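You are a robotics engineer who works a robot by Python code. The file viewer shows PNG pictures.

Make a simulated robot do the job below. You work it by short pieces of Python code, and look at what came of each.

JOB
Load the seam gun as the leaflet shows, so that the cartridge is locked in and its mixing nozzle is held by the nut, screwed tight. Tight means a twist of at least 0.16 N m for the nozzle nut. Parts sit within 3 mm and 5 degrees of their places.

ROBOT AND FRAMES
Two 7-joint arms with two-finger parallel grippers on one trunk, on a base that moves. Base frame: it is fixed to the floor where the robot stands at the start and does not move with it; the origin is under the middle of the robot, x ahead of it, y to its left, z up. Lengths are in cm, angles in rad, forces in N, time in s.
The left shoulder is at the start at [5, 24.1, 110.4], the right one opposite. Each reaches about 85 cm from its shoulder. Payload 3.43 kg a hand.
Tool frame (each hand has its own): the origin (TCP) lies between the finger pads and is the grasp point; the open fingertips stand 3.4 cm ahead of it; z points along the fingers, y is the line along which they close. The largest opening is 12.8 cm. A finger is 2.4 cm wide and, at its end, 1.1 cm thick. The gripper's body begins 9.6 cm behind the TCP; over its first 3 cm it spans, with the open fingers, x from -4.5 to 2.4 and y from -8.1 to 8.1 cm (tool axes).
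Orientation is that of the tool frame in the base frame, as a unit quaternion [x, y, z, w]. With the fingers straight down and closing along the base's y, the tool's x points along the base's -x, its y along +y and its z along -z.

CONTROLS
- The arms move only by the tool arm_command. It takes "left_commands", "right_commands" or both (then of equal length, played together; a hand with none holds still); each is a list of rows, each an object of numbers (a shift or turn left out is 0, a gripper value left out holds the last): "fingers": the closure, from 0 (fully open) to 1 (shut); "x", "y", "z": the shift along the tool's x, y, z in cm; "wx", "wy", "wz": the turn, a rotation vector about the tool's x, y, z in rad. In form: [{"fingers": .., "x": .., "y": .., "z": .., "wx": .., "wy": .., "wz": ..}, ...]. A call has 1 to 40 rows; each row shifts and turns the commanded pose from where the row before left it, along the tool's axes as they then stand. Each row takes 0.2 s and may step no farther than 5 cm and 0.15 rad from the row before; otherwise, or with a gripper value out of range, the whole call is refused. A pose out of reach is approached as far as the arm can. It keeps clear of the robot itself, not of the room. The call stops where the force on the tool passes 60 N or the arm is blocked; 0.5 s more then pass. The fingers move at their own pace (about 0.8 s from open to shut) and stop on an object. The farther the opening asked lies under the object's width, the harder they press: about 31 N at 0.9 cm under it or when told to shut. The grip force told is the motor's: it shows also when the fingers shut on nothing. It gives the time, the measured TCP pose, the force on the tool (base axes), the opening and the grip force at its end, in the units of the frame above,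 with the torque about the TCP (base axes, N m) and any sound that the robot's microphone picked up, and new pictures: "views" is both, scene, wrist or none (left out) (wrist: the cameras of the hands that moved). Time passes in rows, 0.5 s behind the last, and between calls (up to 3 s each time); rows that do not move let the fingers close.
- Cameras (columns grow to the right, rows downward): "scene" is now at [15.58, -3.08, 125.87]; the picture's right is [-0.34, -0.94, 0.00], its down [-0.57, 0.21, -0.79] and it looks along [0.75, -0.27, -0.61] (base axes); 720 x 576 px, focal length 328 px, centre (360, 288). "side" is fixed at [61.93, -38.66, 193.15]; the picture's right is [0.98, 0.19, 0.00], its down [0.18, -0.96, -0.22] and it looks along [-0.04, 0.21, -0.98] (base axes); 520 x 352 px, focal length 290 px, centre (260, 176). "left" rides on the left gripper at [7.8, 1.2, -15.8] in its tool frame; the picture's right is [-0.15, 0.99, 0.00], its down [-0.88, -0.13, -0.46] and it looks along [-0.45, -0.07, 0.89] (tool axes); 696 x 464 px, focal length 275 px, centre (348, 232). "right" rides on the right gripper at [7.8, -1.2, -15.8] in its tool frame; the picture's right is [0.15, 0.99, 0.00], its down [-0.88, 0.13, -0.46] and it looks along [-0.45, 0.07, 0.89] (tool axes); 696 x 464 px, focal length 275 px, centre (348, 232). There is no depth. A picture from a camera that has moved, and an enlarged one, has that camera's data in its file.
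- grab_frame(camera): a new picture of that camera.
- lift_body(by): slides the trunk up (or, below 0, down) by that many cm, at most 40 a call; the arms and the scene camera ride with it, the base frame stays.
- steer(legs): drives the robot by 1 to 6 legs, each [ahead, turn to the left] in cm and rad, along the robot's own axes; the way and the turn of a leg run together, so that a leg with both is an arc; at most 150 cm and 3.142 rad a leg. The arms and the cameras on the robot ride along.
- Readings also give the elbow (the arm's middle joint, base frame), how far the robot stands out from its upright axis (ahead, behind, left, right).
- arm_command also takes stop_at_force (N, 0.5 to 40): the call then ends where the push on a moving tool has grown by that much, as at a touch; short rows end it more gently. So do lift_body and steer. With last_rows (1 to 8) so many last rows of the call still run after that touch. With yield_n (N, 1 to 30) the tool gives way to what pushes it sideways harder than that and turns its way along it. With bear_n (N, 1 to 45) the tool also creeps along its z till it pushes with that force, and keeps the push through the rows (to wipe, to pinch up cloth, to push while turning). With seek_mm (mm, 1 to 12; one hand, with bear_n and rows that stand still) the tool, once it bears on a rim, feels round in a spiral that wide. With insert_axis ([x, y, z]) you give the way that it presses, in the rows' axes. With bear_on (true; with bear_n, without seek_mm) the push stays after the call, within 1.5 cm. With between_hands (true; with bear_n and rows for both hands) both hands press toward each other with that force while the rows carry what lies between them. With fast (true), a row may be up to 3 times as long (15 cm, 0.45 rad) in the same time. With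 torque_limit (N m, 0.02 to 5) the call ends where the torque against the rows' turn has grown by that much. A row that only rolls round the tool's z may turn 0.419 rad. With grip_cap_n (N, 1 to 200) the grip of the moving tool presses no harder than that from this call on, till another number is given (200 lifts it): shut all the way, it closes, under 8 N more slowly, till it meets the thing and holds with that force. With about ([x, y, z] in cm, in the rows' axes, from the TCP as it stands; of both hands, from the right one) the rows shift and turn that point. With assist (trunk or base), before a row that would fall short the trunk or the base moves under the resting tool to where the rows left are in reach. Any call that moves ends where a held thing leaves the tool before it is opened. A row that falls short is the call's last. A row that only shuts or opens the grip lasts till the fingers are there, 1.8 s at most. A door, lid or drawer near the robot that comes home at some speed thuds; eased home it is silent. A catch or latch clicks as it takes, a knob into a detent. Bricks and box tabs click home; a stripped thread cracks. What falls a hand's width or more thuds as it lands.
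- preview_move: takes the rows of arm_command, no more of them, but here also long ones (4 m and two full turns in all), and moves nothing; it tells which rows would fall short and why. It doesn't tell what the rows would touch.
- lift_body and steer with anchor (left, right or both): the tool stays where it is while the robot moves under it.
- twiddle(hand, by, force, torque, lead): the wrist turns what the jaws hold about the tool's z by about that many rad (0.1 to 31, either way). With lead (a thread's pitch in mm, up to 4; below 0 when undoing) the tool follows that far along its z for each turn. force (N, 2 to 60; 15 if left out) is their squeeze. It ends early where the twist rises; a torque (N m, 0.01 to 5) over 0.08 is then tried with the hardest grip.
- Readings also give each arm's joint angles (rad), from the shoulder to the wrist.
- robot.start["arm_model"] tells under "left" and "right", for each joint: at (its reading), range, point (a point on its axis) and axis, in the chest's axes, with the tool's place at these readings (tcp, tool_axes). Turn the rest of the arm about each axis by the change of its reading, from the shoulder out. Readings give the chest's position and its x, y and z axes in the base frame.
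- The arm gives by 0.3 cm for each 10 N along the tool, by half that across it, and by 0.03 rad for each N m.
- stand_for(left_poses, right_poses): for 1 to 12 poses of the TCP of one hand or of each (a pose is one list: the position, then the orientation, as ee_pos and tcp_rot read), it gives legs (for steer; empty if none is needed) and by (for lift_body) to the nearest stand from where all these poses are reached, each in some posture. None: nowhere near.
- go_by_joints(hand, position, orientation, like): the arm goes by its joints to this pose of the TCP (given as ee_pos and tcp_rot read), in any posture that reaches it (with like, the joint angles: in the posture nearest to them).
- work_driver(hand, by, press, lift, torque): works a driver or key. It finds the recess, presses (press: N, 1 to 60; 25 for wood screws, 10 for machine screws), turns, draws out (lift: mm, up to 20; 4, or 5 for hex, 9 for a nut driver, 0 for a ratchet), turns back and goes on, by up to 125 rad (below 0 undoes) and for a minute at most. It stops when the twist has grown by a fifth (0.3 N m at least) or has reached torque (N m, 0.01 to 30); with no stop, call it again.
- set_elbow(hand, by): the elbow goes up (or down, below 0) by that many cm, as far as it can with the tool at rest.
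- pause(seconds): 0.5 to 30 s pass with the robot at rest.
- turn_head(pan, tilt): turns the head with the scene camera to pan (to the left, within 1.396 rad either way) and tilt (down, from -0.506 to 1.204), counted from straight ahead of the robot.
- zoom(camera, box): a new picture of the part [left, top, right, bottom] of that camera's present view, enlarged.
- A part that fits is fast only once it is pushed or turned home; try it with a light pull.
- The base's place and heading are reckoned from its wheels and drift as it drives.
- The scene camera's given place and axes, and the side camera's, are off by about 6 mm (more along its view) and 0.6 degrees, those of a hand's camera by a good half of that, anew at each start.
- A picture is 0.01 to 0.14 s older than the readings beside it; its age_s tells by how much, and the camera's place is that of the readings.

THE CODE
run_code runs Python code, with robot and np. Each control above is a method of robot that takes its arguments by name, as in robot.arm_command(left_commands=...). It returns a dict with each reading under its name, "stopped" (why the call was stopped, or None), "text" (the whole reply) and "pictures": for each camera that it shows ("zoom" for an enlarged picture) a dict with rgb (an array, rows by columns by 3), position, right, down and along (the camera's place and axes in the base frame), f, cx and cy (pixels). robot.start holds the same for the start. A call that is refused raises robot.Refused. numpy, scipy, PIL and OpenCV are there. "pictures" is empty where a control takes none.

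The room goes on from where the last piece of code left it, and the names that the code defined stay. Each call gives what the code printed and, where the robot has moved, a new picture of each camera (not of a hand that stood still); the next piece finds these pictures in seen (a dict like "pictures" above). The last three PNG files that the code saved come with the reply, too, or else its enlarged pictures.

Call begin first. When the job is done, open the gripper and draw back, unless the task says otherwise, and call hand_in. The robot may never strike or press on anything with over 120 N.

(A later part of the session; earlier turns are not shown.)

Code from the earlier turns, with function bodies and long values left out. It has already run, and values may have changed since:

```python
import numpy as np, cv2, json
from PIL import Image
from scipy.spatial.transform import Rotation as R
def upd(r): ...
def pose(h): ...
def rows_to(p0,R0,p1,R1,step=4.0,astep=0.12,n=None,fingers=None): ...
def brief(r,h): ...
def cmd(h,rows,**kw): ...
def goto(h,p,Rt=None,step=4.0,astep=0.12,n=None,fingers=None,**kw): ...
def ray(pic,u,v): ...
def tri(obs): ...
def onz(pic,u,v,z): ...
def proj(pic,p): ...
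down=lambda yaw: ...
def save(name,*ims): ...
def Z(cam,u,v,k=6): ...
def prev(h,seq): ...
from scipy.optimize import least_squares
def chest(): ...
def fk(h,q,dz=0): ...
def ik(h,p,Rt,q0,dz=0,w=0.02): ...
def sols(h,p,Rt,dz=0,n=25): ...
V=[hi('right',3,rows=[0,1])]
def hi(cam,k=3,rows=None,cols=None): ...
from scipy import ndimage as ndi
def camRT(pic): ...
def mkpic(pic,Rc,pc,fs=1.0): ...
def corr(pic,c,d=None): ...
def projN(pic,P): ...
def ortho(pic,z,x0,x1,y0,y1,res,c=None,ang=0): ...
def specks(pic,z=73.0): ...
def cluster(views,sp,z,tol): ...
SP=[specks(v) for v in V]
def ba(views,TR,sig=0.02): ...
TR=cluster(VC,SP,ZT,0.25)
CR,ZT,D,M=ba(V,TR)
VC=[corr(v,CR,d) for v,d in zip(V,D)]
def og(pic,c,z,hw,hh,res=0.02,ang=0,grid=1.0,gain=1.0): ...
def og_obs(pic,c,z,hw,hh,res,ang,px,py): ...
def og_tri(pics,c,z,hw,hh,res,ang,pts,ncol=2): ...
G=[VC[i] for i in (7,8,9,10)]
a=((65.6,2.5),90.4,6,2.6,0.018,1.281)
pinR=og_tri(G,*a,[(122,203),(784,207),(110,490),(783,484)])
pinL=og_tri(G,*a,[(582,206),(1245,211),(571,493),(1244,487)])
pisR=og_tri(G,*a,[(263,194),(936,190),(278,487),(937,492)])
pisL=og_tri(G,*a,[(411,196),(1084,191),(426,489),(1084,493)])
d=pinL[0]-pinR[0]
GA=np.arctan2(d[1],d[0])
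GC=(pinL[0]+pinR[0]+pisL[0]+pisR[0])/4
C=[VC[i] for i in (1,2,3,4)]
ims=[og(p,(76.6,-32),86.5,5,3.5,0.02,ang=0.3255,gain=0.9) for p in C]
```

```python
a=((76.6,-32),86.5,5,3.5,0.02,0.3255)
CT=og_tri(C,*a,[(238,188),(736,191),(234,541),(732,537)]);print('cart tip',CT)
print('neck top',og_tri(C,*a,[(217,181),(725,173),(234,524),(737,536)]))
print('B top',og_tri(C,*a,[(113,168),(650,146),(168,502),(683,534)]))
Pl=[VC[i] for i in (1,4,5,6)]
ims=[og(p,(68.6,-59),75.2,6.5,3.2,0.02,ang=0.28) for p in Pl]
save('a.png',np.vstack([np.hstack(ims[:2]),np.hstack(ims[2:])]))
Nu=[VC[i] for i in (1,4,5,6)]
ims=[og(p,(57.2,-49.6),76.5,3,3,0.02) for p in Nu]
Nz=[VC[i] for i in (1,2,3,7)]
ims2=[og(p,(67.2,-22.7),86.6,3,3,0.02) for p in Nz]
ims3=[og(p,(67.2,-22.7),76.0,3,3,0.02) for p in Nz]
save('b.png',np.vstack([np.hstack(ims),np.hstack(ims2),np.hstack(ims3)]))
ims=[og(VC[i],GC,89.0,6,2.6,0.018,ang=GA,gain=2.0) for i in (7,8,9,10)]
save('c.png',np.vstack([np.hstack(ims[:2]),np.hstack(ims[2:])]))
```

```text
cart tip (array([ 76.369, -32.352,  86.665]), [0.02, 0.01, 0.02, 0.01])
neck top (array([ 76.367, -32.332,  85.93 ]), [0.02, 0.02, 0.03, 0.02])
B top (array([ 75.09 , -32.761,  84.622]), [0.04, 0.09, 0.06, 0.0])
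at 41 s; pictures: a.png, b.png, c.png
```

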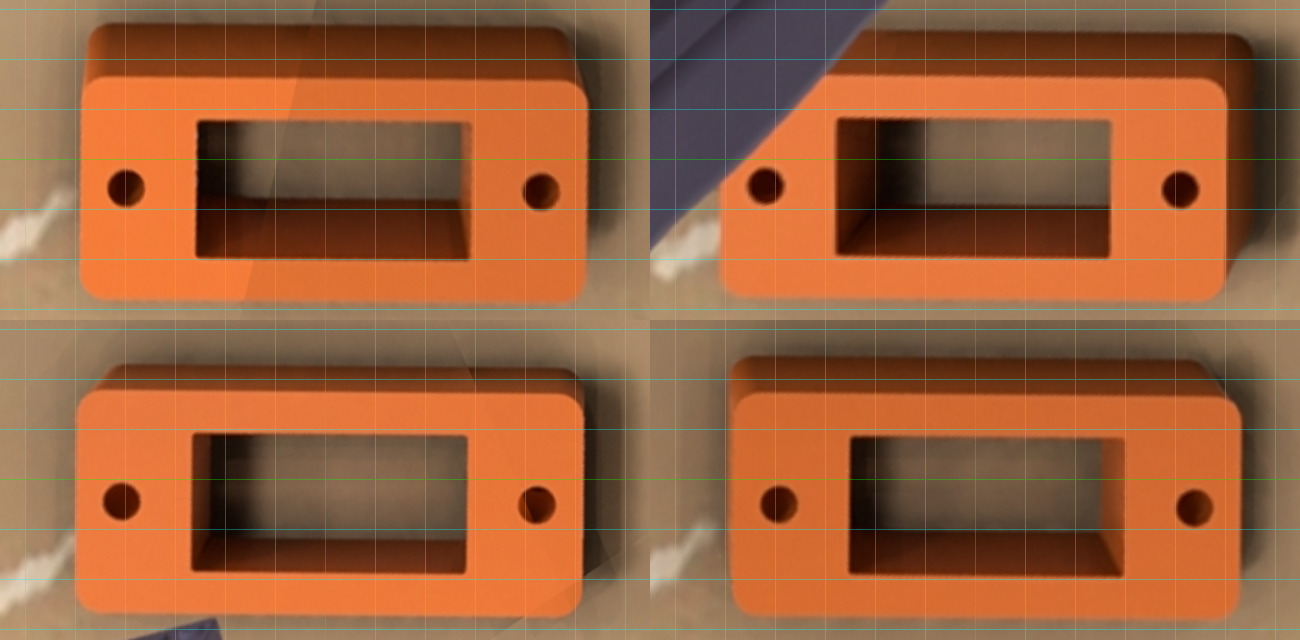

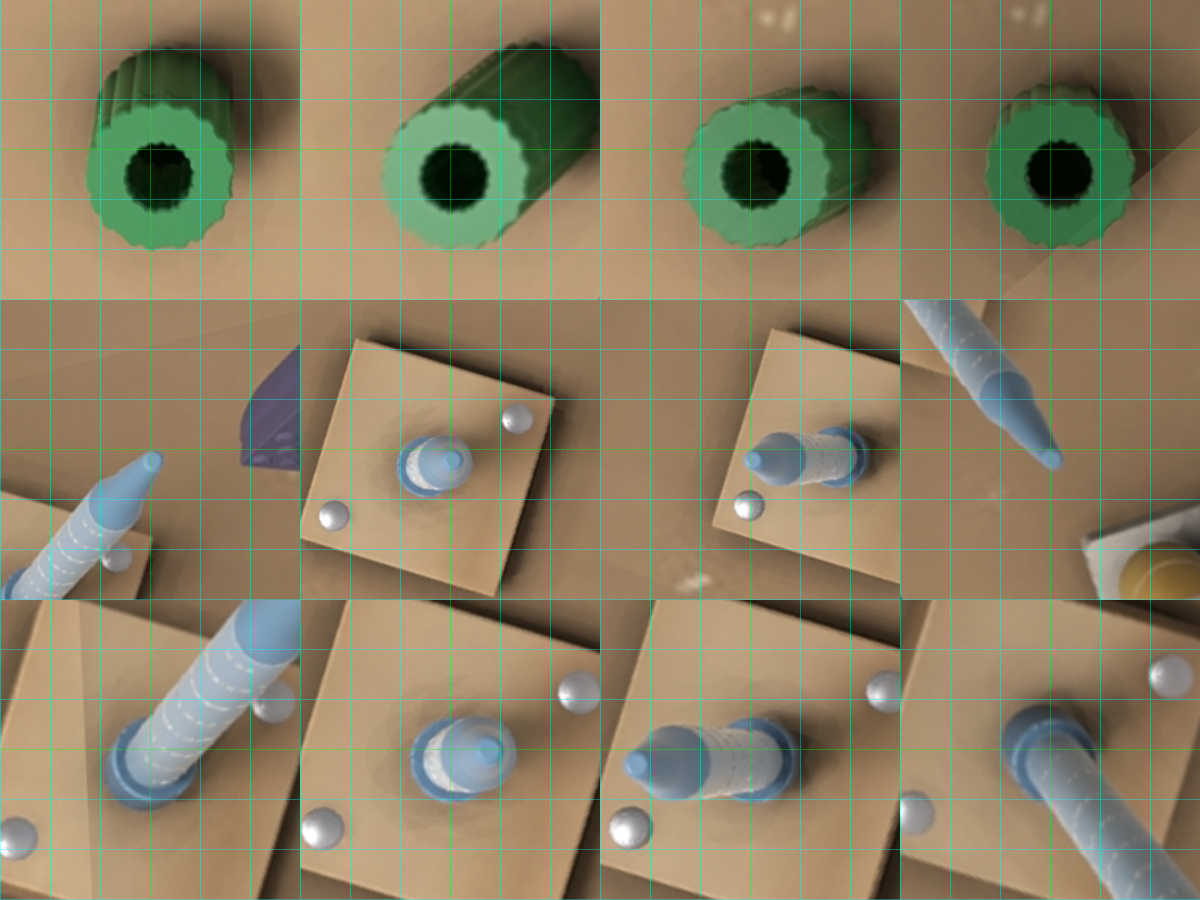

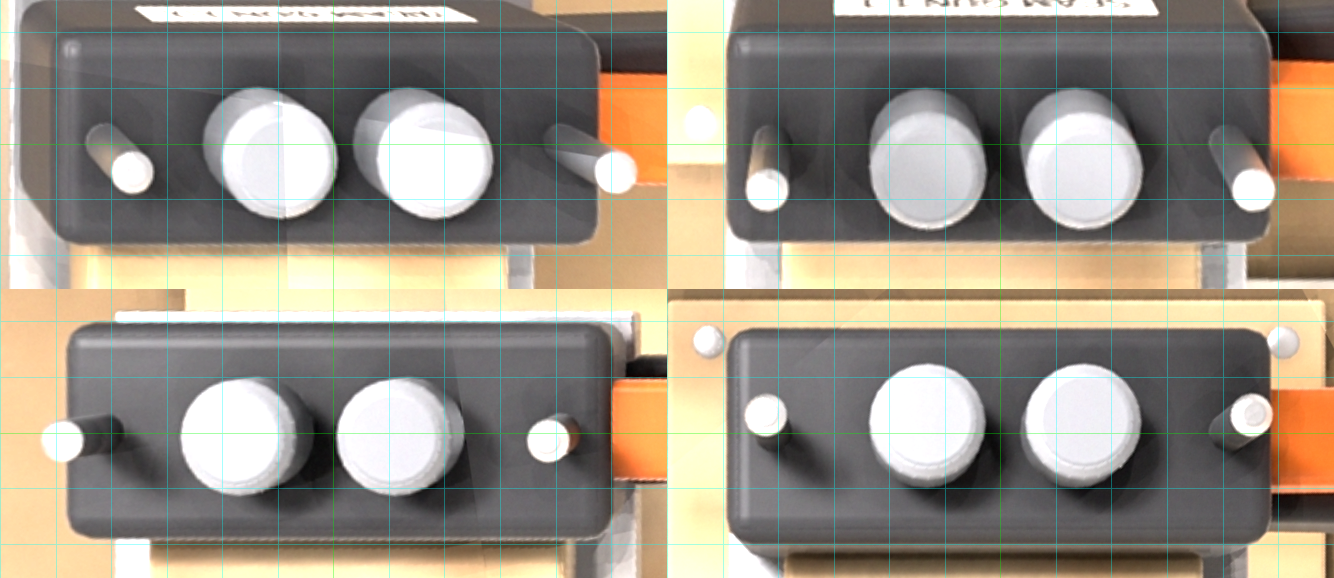

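```python
a=((68.6,-59),75.2,6.5,3.2,0.02,0.28)
h1=og_tri(Pl,*a,[(126,188),(766,186),(121,501),(779,504)]);h2=og_tri(Pl,*a,[(541,191),(1180,190),(537,504),(1194,508)])
d=h2[0]-h1[0];PA=np.arctan2(d[1],d[0]);PC=(h1[0]+h2[0])/2;print(h1,h2,np.linalg.norm(d),PA,PC)
NUT=og_tri(Nu,(57.2,-49.6),76.5,3,3,0.02,0,[(159,177),(454,177),(756,174),(1059,174)],4);print('nut',NUT)
NOZ=og_tri(Nz,(67.2,-22.7),86.6,3,3,0.02,0,[(152,161),(452,160),(753,159),(1052,160)],4);print('noz',NOZ)
print('collar top',og_tri(Nz,(67.2,-22.7),76.0,3,3,0.02,0,[(153,158),(453,160),(753,160),(1053,160)],4))
print('block corner',og_tri(Nz,(67.2,-22.7),86.6,3,3,0.02,0,[(357,40),(772,30)],4))
# fingertips in the camera
v=corr(V[-1],CR);Image.fromarray(v['rgb'][500:928,600:1500]).resize((1350,642),Image.LANCZOS).save('a.png')
CA=0.3245
goto('right',[64,-15,102],down(-2.82))
r=goto('right',[CT[0][0],CT[0][1],94],down(CA-np.pi))
```

```text
(array([ 64.873, -60.371,  75.58 ]), [0.0, 0.01, 0.01, 0.0]) (array([ 72.782, -58.165,  75.585]), [0.01, 0.01, 0.01, 0.01]) 8.210732810989834 0.27197178108473147 [ 68.828 -59.268  75.583]
nut (array([ 57.383, -50.072,  76.666]), [0.01, 0.0, 0.0, 0.01])
noz (array([ 67.248, -22.92 ,  86.575]), [0.01, 0.01, 0.02, 0.01])
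collar top (array([ 67.256, -22.909,  76.035]), [0.02, 0.01, 0.01, 0.01])
block corner (array([ 65.294, -19.283,  75.187]), [0.01, 0.01])
t 41.6 stopped None | pos [63.85, -15.15, 102.01] rot [0.987, 0.158, 0.0, -0.002] F [0.5, 0.0, 0.0] M [-0.04, 0.01, 0.01] w 12.82 g 0.0
t 43.3 stopped None | pos [76.39, -32.51, 94.03] rot [0.986, 0.164, 0.0, 0.002] F [0.7, 0.3, 0.2] M [-0.02, -0.01, -0.04] w 12.82 g 0.1
at 43 s; pictures: scene, right, side, a.png
```

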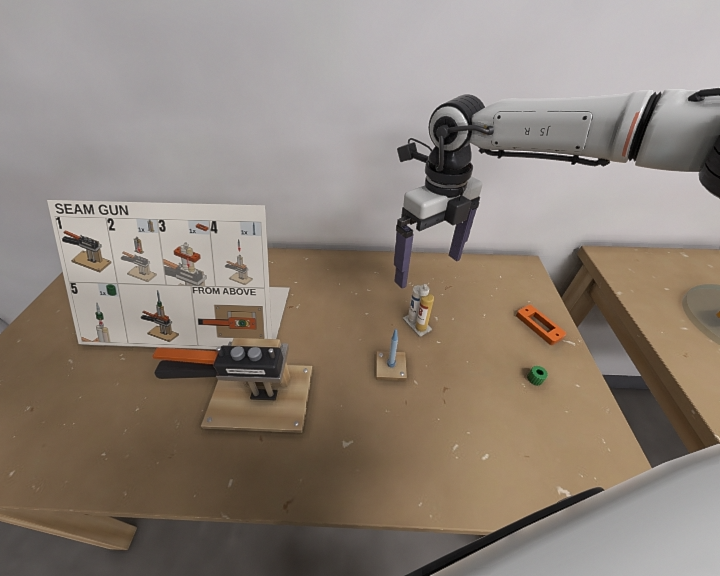

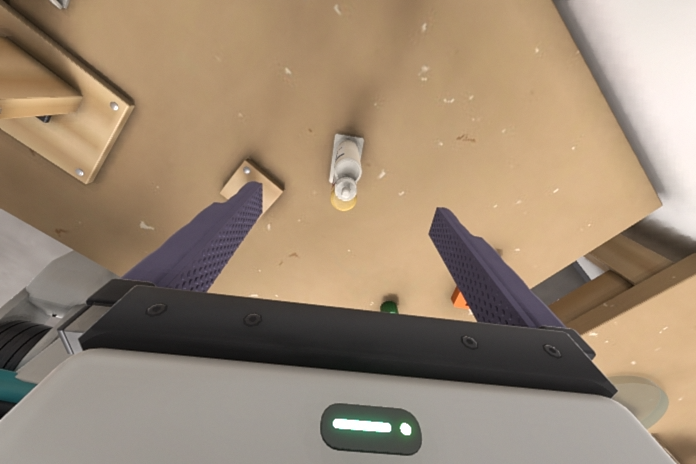

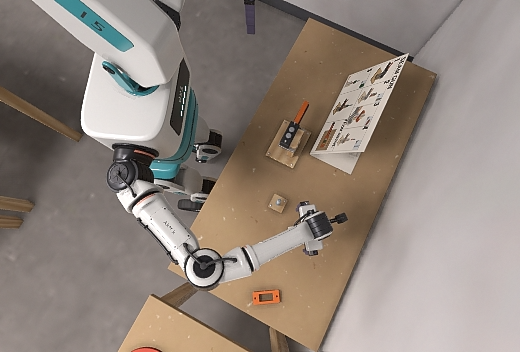

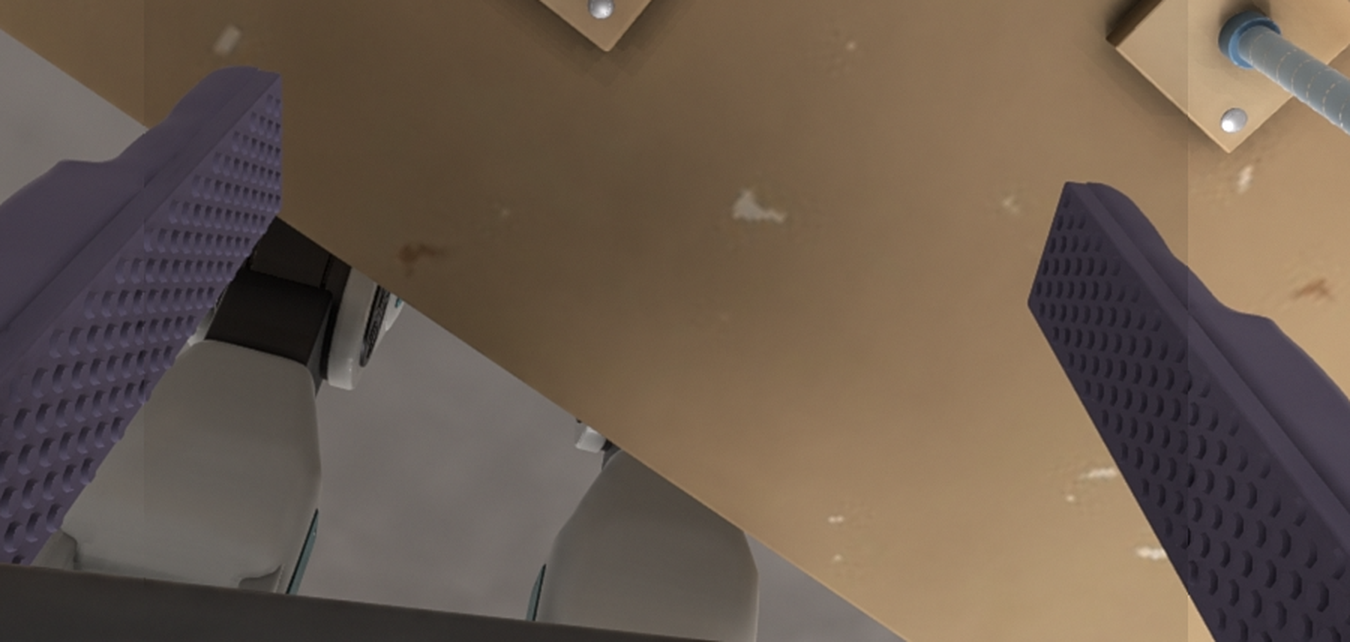

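```python
Rs=[];ps=[]
for v in V:
    Rc,pc=camRT(corr(v,CR));p,Rt=v['tcp'];Rs.append(Rt.inv()*R.from_matrix(Rc));ps.append(Rt.inv().apply(pc-p))
MR=R.concatenate(Rs).mean();MP=np.mean(ps,0);print(MP,np.std(ps,0),[(MR.inv()*x).magnitude().round(4) for x in Rs])
def toolpic(pic): return mkpic(pic,MR.as_matrix(),MP,1+CR[6])
tp=toolpic(V[-1])
for (u,v),y in [((281,76),-6.41),((281,207),-6.41),((1067,183),6.41),((1028,303),6.41)]:
    o,d=ray(tp,600+u/1.5,500+v/1.5);print(o+d*(y-o[1])/d[1], o+d*(3.4-o[2])/d[2])
MAP=np.c_[M,np.full(len(M),ZT)]
def locate(h='right',pic=None,quiet=False):
    if pic is None: pic=hi(h,3,rows=[0,1])
    pc=corr(pic,CR);sp=specks(pc,ZT)
    P=np.array([s[0] for s in sp]);UV=np.array([s[1] for s in sp])
    dd=np.linalg.norm(P[:,None,:2]-MAP[None,:,:2],axis=2);j=dd.argmin(1);m=dd.min(1)<0.45
    def res(d):
        p=corr(pic,CR,d);e=np.array([onz(p,*uv,ZT)[:2] for uv in UV[m]]).reshape(-1,2)-MAP[j[m],:2]
        er=e.ravel()/0.008;er=np.sign(er)*np.sqrt(2*(np.sqrt(1+er**2)-1))
        return np.r_[er,d[:3]/0.07,d[3:]/0.0015]
    s=least_squares(res,np.zeros(6),x_scale=[.1]*3+[.003]*3)
    p=corr(pic,CR,s.x);Rc,pcam=camRT(p);Rt=R.from_matrix(Rc)*MR.inv();pt=pcam-Rt.apply(MP)
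    p['T']=(pt,Rt)
    if not quiet: print('locate n',m.sum(),'of',len(P),'med',np.median(np.abs(s.fun[:-6])).round(2),'tcp',pt,'vs reading',pt-pic['tcp'][0],'zaxis',Rt.apply([0,0,1])[:2]*1000,'yaw',round(yawof(Rt),4))
    return p
def yawof(Rt):
    x=-Rt.apply([1,0,0]);return float(np.arctan2(x[1],x[0]))
def nudge(L,p,Rt,h='right',n=2,**kw):
    return cmd(h,rows_to(L['T'][0],L['T'][1],np.array(p,float),Rt,n=n),**kw)
L=locate()
```

```text
Traceback (most recent call last):
  File "code20", line 4, in <module>
    MR=R.concatenate(Rs).mean();MP=np.mean(ps,0);print(MP,np.std(ps,0),[(MR.inv()*x).magnitude().round(4) for x in Rs])
                                                                        ^^^^^^^^^^^^^^^^^^^^^^^^^^^^^^
AttributeError: 'float' object has no attribute 'round'
at 43 s; pictures: none, as the robot has not moved
```

```python
print(MP,np.std(ps,0),[round((MR.inv()*x).magnitude(),4) for x in Rs])
def toolpic(pic): return mkpic(pic,MR.as_matrix(),MP,1+CR[6])
tp=toolpic(V[-1])
for (u,v),y in [((281,76),-6.41),((281,207),-6.41),((1067,183),6.41),((1028,303),6.41)]:
    o,d=ray(tp,600+u/1.5,500+v/1.5);print(o+d*(y-o[1])/d[1], o+d*(3.4-o[2])/d[2])
MAP=np.c_[M,np.full(len(M),ZT)]
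def yawof(Rt):
    x=-Rt.apply([1,0,0]);return float(np.arctan2(x[1],x[0]))
def locate(h='right',pic=None,quiet=False):
    if pic is None: pic=hi(h,3,rows=[0,1])
    pc=corr(pic,CR);sp=specks(pc,ZT)
    P=np.array([s[0] for s in sp]);UV=np.array([s[1] for s in sp])
    dd=np.linalg.norm(P[:,None,:2]-MAP[None,:,:2],axis=2);j=dd.argmin(1);m=dd.min(1)<0.45
    def res(d):
        p=corr(pic,CR,d);e=np.array([onz(p,*uv,ZT)[:2] for uv in UV[m]]).reshape(-1,2)-MAP[j[m],:2]
        er=e.ravel()/0.008;er=np.sign(er)*np.sqrt(2*(np.sqrt(1+er**2)-1))
        return np.r_[er,d[:3]/0.07,d[3:]/0.0015]
    s=least_squares(res,np.zeros(6),x_scale=[.1]*3+[.003]*3)
    p=corr(pic,CR,s.x);Rc,pcam=camRT(p);Rt=R.from_matrix(Rc)*MR.inv();pt=pcam-Rt.apply(MP)
    p['T']=(pt,Rt)
    if not quiet: print('locate n',m.sum(),'of',len(P),'med',np.median(np.abs(s.fun[:-6])).round(2),'tcp',pt,'vs reading',pt-pic['tcp'][0],'zaxis',Rt.apply([0,0,1])[:2]*1000,'yaw',round(yawof(Rt),4))
    return p
def nudge(L,p,Rt,h='right',n=2,**kw):
    return cmd(h,rows_to(L['T'][0],L['T'][1],np.array(p,float),Rt,n=n),**kw)
L=locate()
save('a.png',L['rgb'][300:800,700:1400])
```

```text
[  7.93   -1.18  -15.876] [0.063 0.079 0.064] [0.0013, 0.0034, 0.0021, 0.0005, 0.0018, 0.0019, 0.0026, 0.002, 0.0037, 0.0033, 0.0031]
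[ 1.186 -6.41   3.182] [ 1.108 -6.47   3.4  ]
[-1.104 -6.41   3.185] [-1.206 -6.469  3.4  ]
[1.273 6.41  2.943] [1.112 6.594 3.4  ]
[-1.     6.41   2.996] [-1.191  6.572  3.4  ]
locate n 26 of 28 med 0.27 tcp [ 76.577 -32.458  93.919] vs reading [ 0.187  0.052 -0.111] zaxis [ 0.061 -5.62 ] yaw -2.8136
at 43 s; pictures: a.png
```

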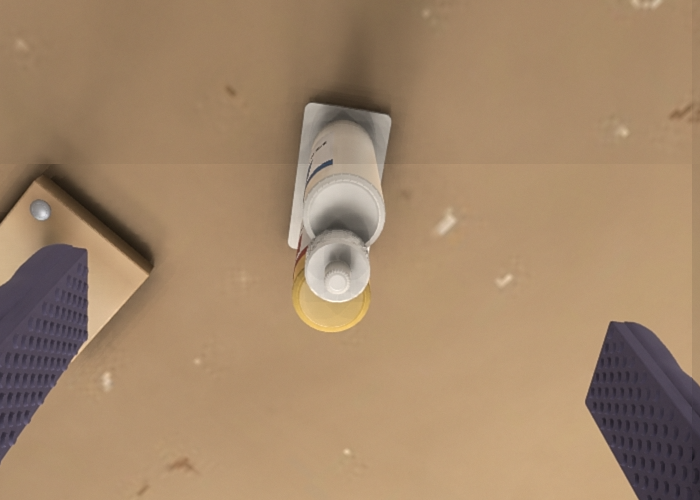

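```python
CP=CT[0].copy();RC=down(CA-np.pi)
nudge(L,[CP[0],CP[1],93.9],RC)
cmd('right',[dict(fingers=0.55)])
r=cmd('right',[dict(z=2.5)]*4+[dict(z=2.2)],stop_at_force=5)
L=locate();print(L['T'][0]-CP)
save('a.png',L['rgb'][300:928,700:1400])
```

```text
t 44.2 stopped None | pos [76.36, -32.19, 94.12] rot [0.986, 0.164, 0.002, 0.001] F [-0.3, -0.3, -0.3] M [0.0, -0.03, 0.01] w 12.82 g 0.0
t 45.1 stopped None | pos [76.36, -32.19, 94.13] rot [0.987, 0.161, 0.003, 0.001] F [0.0, 1.3, 0.4] M [0.01, 0.01, 0.0] w 5.73 g 0.0
t 50.5 stopped None | pos [76.64, -32.28, 81.59] rot [0.987, 0.161, 0.002, 0.001] F [-0.4, -0.7, 0.3] M [0.01, -0.02, -0.02] w 5.73 g 0.0
locate n 17 of 19 med 0.34 tcp [ 76.561 -32.189  81.661] vs reading [-0.079  0.091  0.071] zaxis [ 4.849 -1.005] yaw -2.8198
[ 0.192  0.163 -5.004]
at 50 s; pictures: scene, right, side, a.png
```

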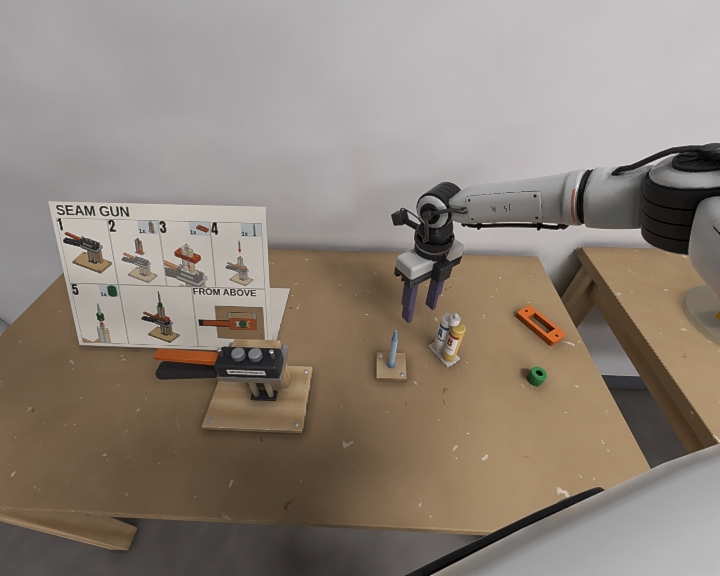

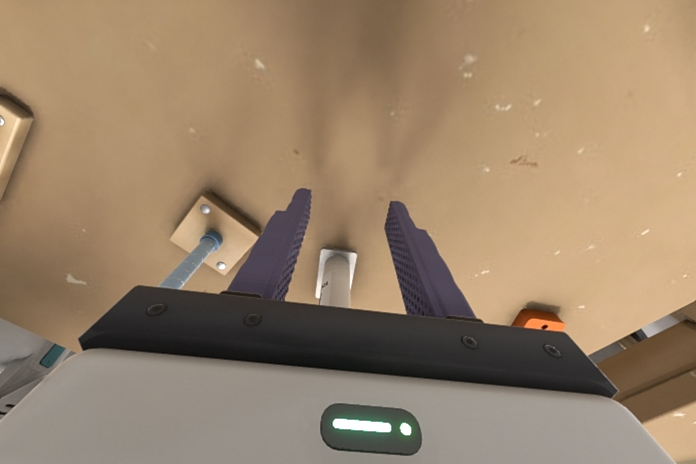

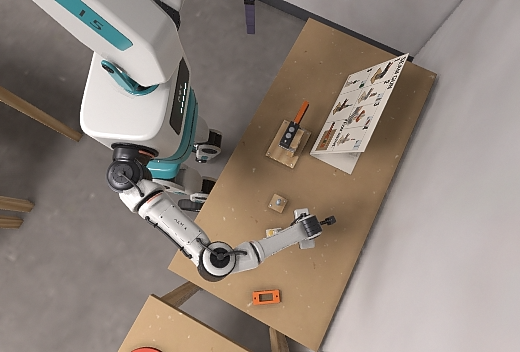

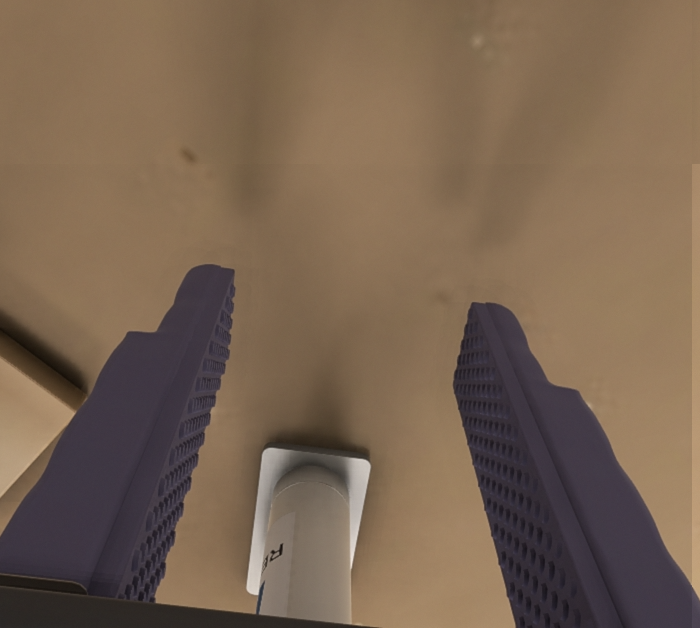

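```python
r=cmd('right',[dict(z=-3.5)]*4,stop_at_force=5)
cmd('right',[dict(fingers=0.0)])
W=[locate()]
goto('right',[68,-35,96],down(-2.3));W.append(locate())
goto('right',[68,-35,96],down(-1.5));W.append(locate())
save('a.png',np.vstack([cv2.resize(w['rgb'][:928],None,fx=.5,fy=.5,interpolation=cv2.INTER_AREA) for w in W]))
```

```text
t 56.4 stopped None | pos [76.55, -32.28, 96.29] rot [0.987, 0.161, 0.003, 0.001] F [-0.3, 0.0, 0.3] M [-0.02, -0.02, 0.0] w 5.73 g 0.1
t 57.8 stopped None | pos [76.58, -32.28, 96.28] rot [0.987, 0.161, 0.004, 0.0] F [0.4, 0.5, 0.6] M [0.01, -0.01, 0.03] w 12.8 g 0.1
locate n 28 of 32 med 0.34 tcp [ 76.658 -32.292  96.167] vs reading [ 0.078 -0.012 -0.113] zaxis [7.475 0.382] yaw -2.8203
t 59.2 stopped None | pos [67.78, -34.68, 95.8] rot [0.912, 0.41, -0.001, -0.001] F [0.4, -0.8, 0.5] M [0.0, 0.0, 0.02] w 12.8 g 0.0
locate n 25 of 26 med 0.29 tcp [ 67.861 -34.593  95.703] vs reading [ 0.081  0.087 -0.097] zaxis [-1.754 -0.51 ] yaw -2.2989
t 61.0 stopped None | pos [67.92, -35.14, 95.82] rot [0.681, 0.732, -0.002, 0.0] F [0.0, -0.5, 0.2] M [0.0, 0.04, 0.02] w 12.8 g 0.1
locate n 27 of 29 med 0.38 tcp [ 68.049 -35.118  95.848] vs reading [0.129 0.022 0.028] zaxis [-1.877 -1.918] yaw -1.4994
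at 61 s; pictures: scene, right, side, a.png
```

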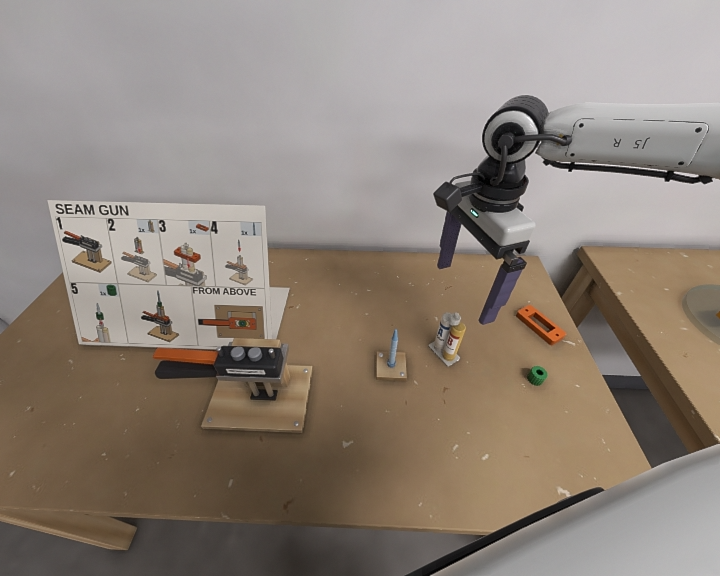

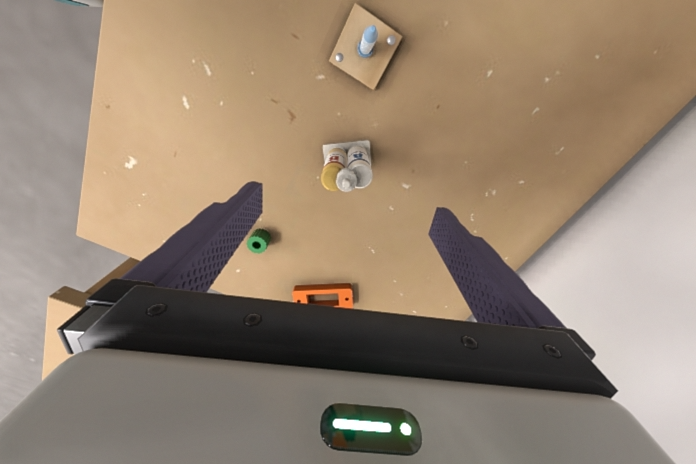

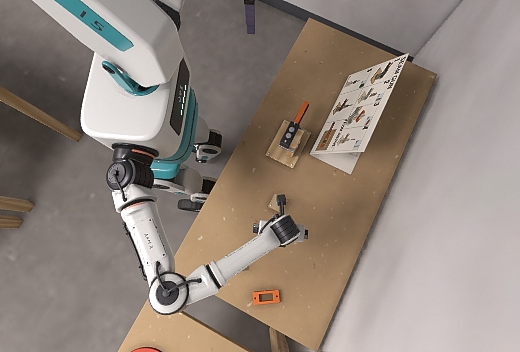

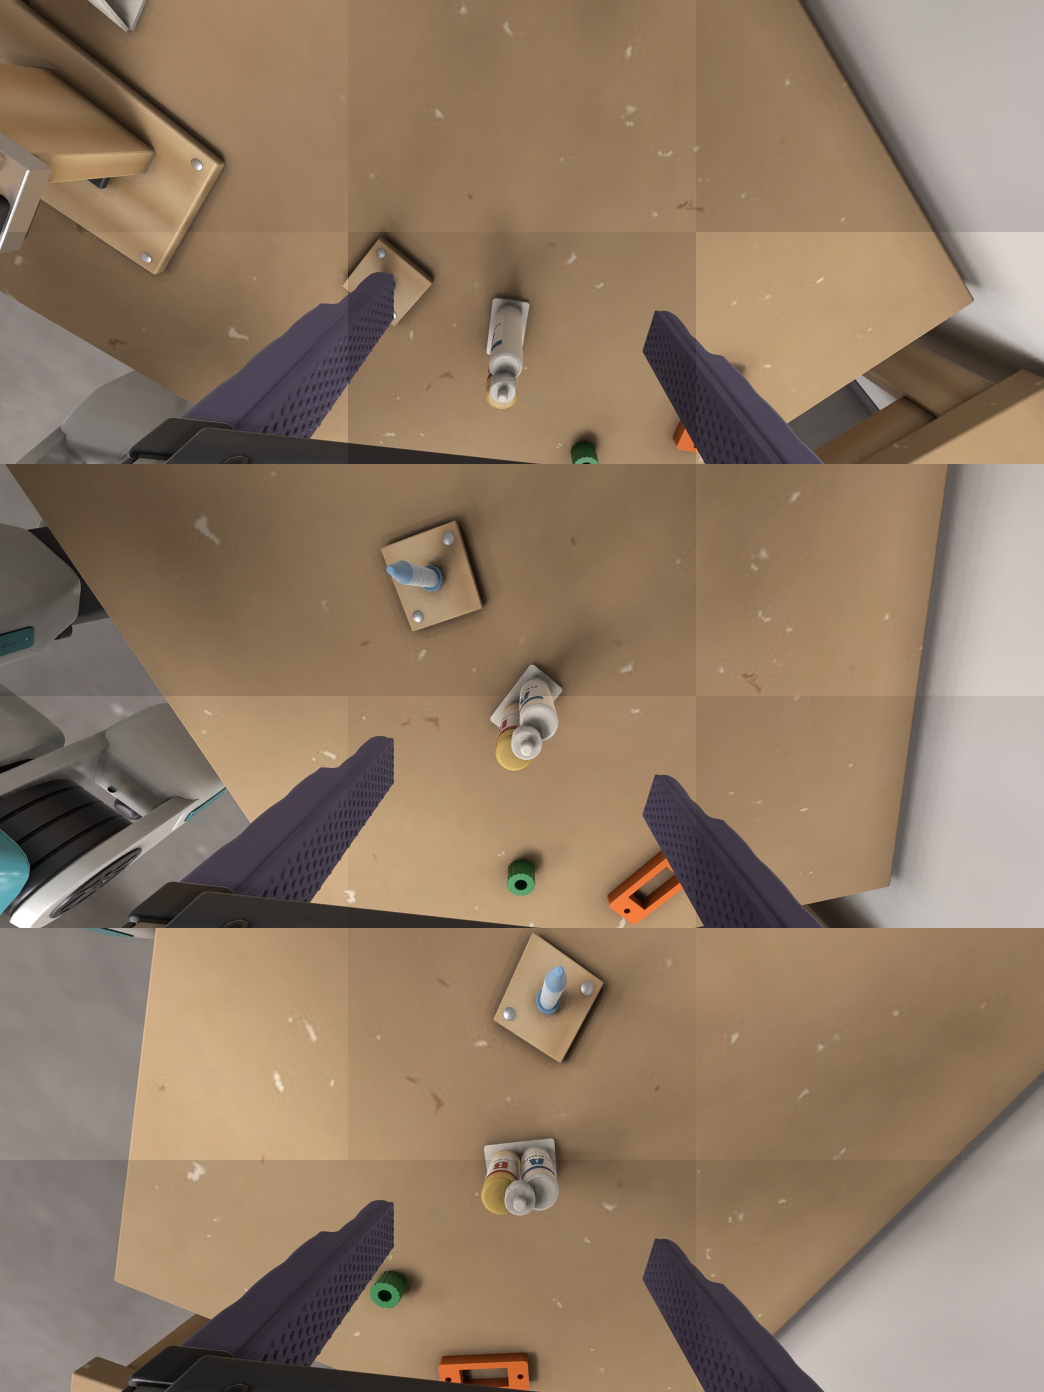

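```python
c0=tri([(W[0],1003,787),(W[1],1052,567),(W[2],1039,552)]);print(c0)
c0=c0[0]
ims=[og(p,c0,74.3,4.5,3,0.02,ang=CA) for p in W];ims2=[og(p,c0,86.665,4.5,3,0.02,ang=CA) for p in W]
ims3=[og(W[1],NUT[0],NUT[0][2],4.5,3,0.02),og(W[2],PC,PC[2],4.5,3,0.02,ang=PA),og(W[2],NOZ[0],NOZ[0][2],4.5,3,0.02)]
save('a.png',np.vstack([np.hstack(ims),np.hstack(ims2),np.hstack(ims3)]))
```

```text
(array([ 67.81 , -35.065,  86.172]), [0.11, 0.03, 0.09])
at 61 s; pictures: a.png
```

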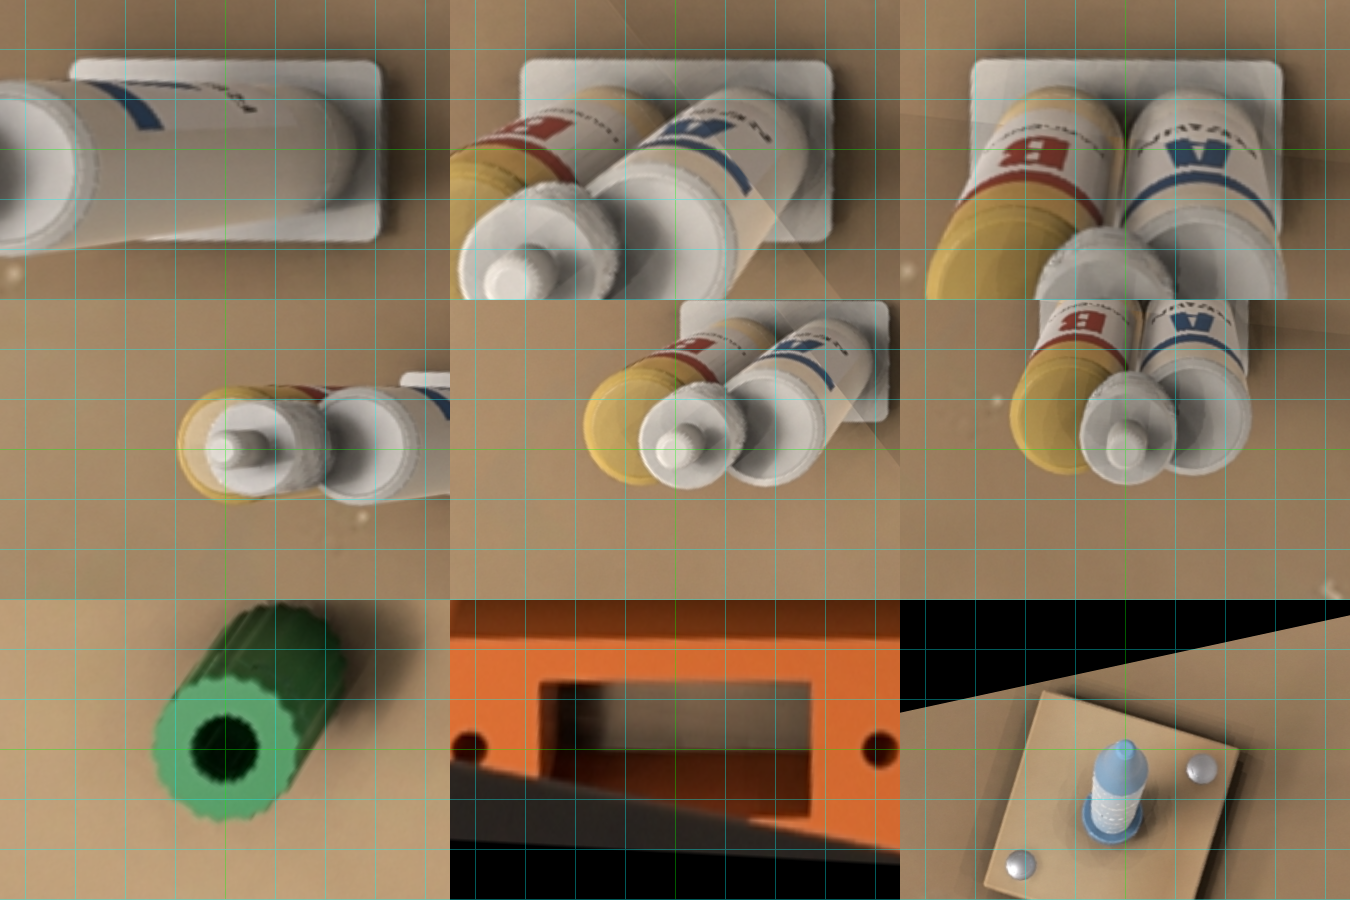

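```python
CP=np.array([c0[0]+0.02,c0[1]+0.005,86.665])
goto('right',[CP[0],CP[1],92],RC,fingers=0.55)
L=locate()
nudge(L,[CP[0],CP[1],92],RC)
L=locate()
ims=[og(L,CP,86.665,4.5,3,0.02,ang=CA),og(L,CP,74.3,4.5,3,0.02,ang=CA)]
r=cmd('right',rows_to(L['T'][0],L['T'][1],[CP[0],CP[1],81.6],RC,n=5),stop_at_force=5)
L=locate();print(L['T'][0]-CP)
ims.append(og(L,CP,74.3,4.5,3,0.02,ang=CA))
save('a.png',*ims)
```

```text
t 63.5 stopped None | pos [68.04, -35.1, 92.1] rot [0.988, 0.158, 0.001, 0.0] F [-0.6, 0.1, -0.1] M [0.01, 0.05, 0.01] w 5.81 g 0.1
locate n 22 of 23 med 0.29 tcp [ 67.992 -35.037  92.019] vs reading [-0.048  0.063 -0.081] zaxis [ 2.683 -0.212] yaw -2.827
t 64.2 stopped None | pos [67.75, -34.98, 92.05] rot [0.987, 0.163, -0.002, -0.002] F [0.0, 0.0, -0.3] M [-0.01, -0.01, 0.02] w 5.81 g 0.1
locate n 21 of 22 med 0.33 tcp [ 67.695 -35.029  92.043] vs reading [-0.055 -0.049 -0.007] zaxis [-5.142  2.694] yaw -2.8166
t 68.9 stopped None | pos [67.8, -35.14, 81.52] rot [0.987, 0.163, 0.0, 0.0] F [0.2, 0.6, 0.3] M [-0.01, -0.01, 0.02] w 5.81 g 0.0
locate n 12 of 12 med 0.26 tcp [ 67.819 -35.198  81.531] vs reading [ 0.019 -0.058  0.011] zaxis [ 1.897 -0.112] yaw -2.8165
[-0.011 -0.138 -5.134]
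at 69 s; pictures: scene, right, side, a.png
```

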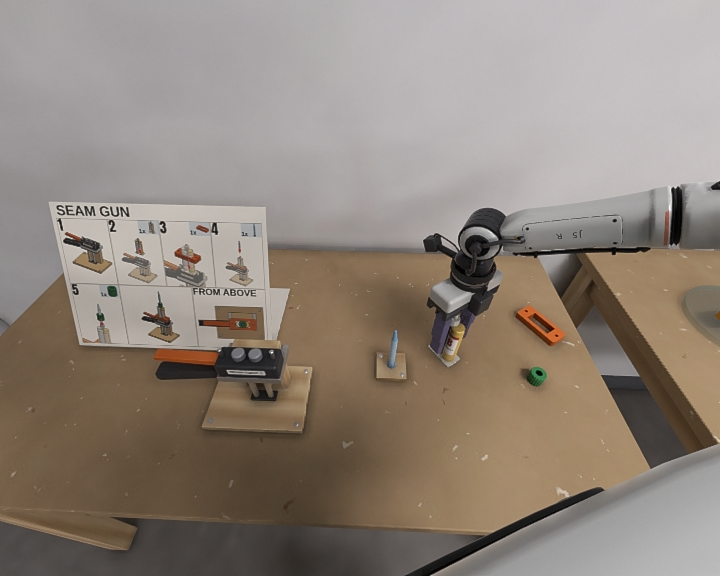

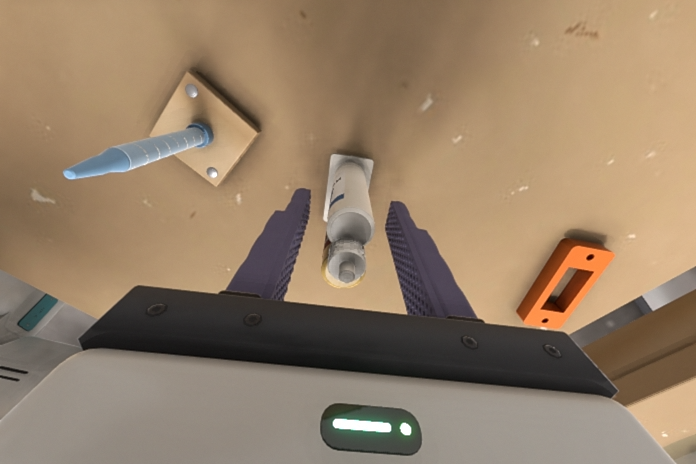

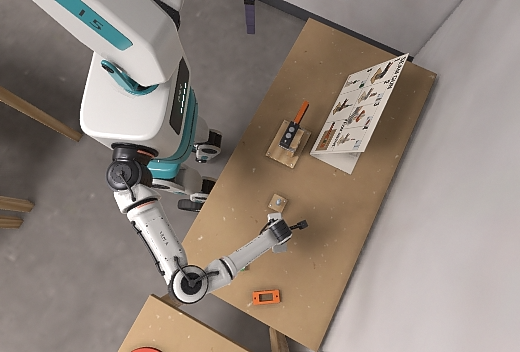

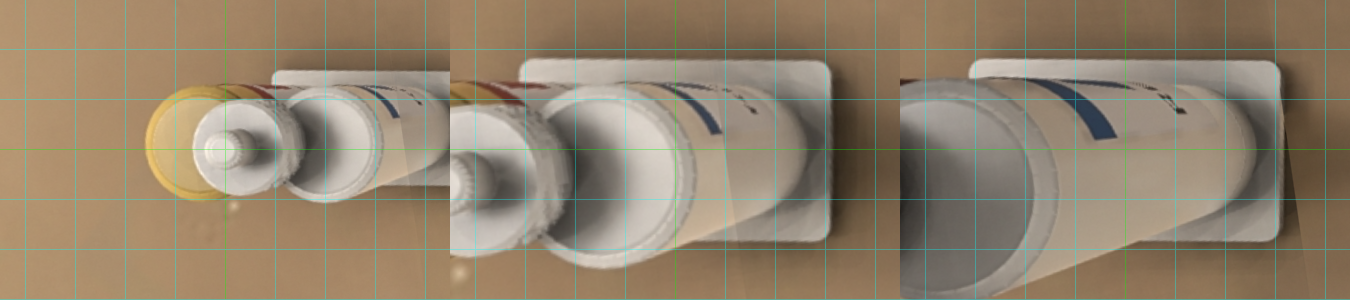

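```python
nudge(L,[CP[0],CP[1],81.55],RC,n=1)
L=locate();print(L['T'][0]-CP)
r=cmd('right',[dict(fingers=1.0)],grip_cap_n=30)
LG=locate()
r=cmd('right',[dict(z=-1.5)]*2+[dict()]*2)
L=locate()
def inhand(L,z,hw=4.5,hh=3,res=0.02,gain=1.0,c=(0,0),ang=0):
    return og(toolpic(dict(L,f=L['f']/(1+CR[6]))),c,z,hw,hh,res,ang=ang,gain=gain)
zf=LG['T'][0][2]-74.3;ztip=LG['T'][0][2]-86.665;print(zf,ztip)
save('a.png',np.vstack([np.hstack([inhand(x,zf),inhand(x,ztip)]) for x in (LG,L)]))
```

```text
t 69.5 stopped None | pos [67.81, -35.07, 81.64] rot [0.987, 0.163, 0.0, 0.0] F [0.2, -0.4, 0.2] M [-0.02, -0.01, 0.0] w 5.81 g 0.1
locate n 12 of 12 med 0.29 tcp [ 67.863 -34.998  81.544] vs reading [ 0.053  0.072 -0.096] zaxis [ 1.969 -0.377] yaw -2.8162
[ 0.032  0.062 -5.121]
t 70.5 stopped None | pos [67.81, -35.07, 81.64] rot [0.987, 0.163, 0.0, 0.0] F [0.4, 0.4, -0.2] M [0.0, 0.03, -0.03] w 2.52 g 31.1
locate n 14 of 14 med 0.35 tcp [ 67.861 -34.991  81.537] vs reading [ 0.051  0.079 -0.103] zaxis [ 1.413 -0.432] yaw -2.8162
t 71.4 stopped None | pos [67.86, -35.06, 84.6] rot [0.987, 0.162, 0.0, 0.0] F [0.9, 0.9, -1.0] M [0.0, -0.02, 0.01] w 2.52 g 31.0
locate n 15 of 15 med 0.29 tcp [ 67.862 -34.908  84.597] vs reading [ 0.002  0.152 -0.003] zaxis [1.739 0.043] yaw -2.817
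7.2371733236251 -5.127826676374909
at 71 s; pictures: scene, right, side, a.png
```

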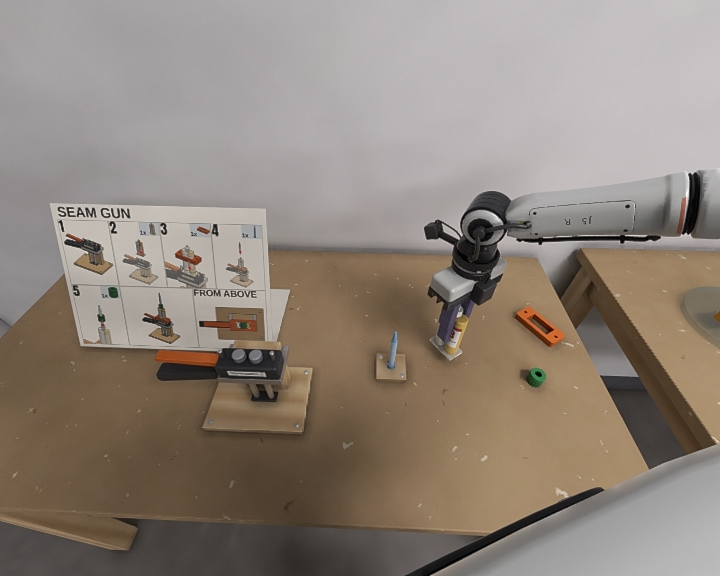

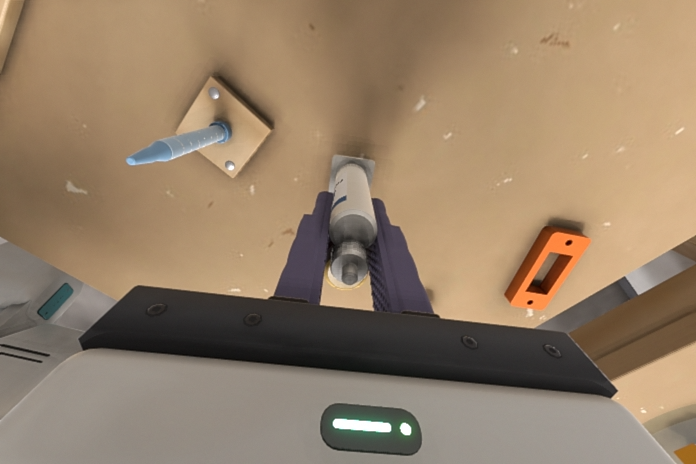

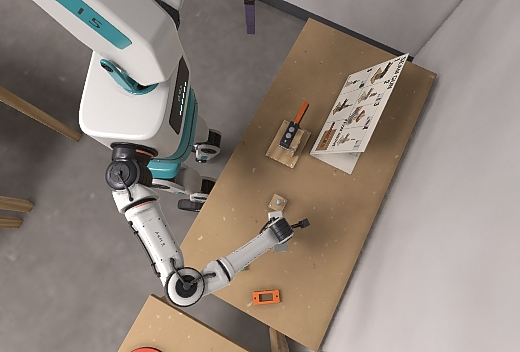

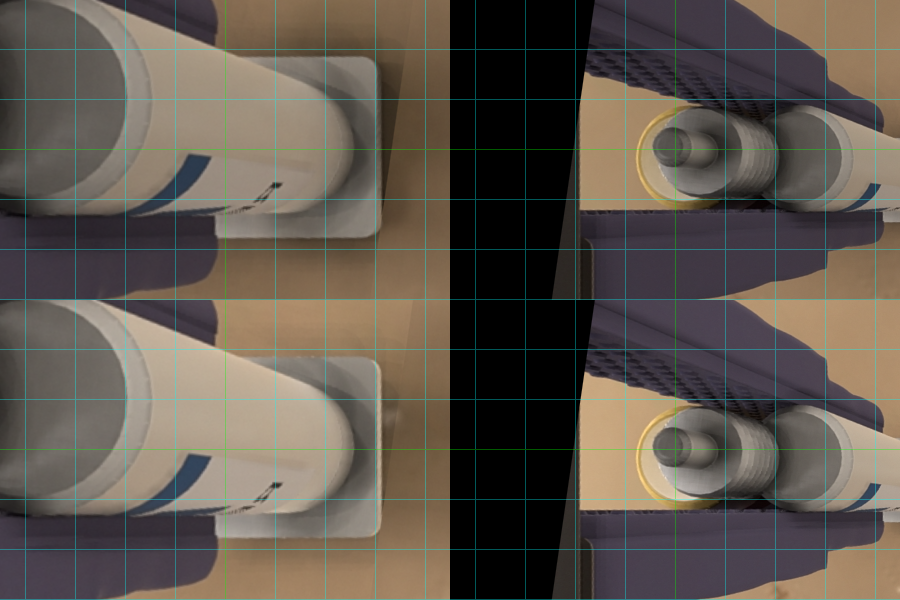

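```python
RG=down(GA-np.pi)
offC=np.array([0.0,0.04,7.56])
goto('right',[67.8,-35,102],RC,step=3)
tgt=lambda off,z,Rt=RG: np.array([GC[0],GC[1],z])-Rt.apply(off)
goto('right',tgt(offC,94.5),RG,step=3,astep=0.1)
L=locate()
nudge(L,tgt(offC,91.2),RG,n=3)
L=locate()
def err(L,off,Rt=RG,c=None):
    c=GC if c is None else c
    p=L['T'][0]+L['T'][1].apply(off);e=Rt.inv().apply(np.r_[p[:2]-c[:2],0]);print('part at',p,'err tool xy',e[:2],'rot err mrad',(Rt.inv()*L['T'][1]).as_rotvec()*1000);return e
err(L,offC)
save('a.png',inhand(L,zf),inhand(L,ztip))
z=Z('scene',247,335);save('b.png',z['rgb'])
```

```text
t 73.2 stopped None | pos [67.96, -34.79, 102.04] rot [0.987, 0.163, 0.0, 0.0] F [-0.4, -0.1, -0.3] M [0.02, -0.02, 0.0] w 2.52 g 30.8
t 76.3 stopped None | pos [66.54, 2.25, 101.92] rot [0.804, 0.595, -0.002, 0.0] F [0.7, 0.3, -1.0] M [-0.01, -0.01, 0.02] w 2.52 g 30.9
locate n 15 of 19 med 0.24 tcp [ 66.67    2.358 101.817] vs reading [ 0.13   0.108 -0.103] zaxis [-4.44  -2.394] yaw -1.8678
t 77.3 stopped None | pos [66.5, 2.36, 98.88] rot [0.804, 0.595, 0.003, 0.001] F [-0.7, 0.2, -0.6] M [0.0, 0.04, -0.01] w 2.52 g 30.7
locate n 9 of 12 med 0.33 tcp [66.562  2.467 98.819] vs reading [ 0.062  0.107 -0.061] zaxis [7.629 3.621] yaw -1.8686
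part at [66.658  2.482 91.26 ] err tool xy [ 0.069 -0.004] rot err mrad [-6.235  5.697  1.11 ]
at 77 s; pictures: scene, right, side, a.png, b.png
```

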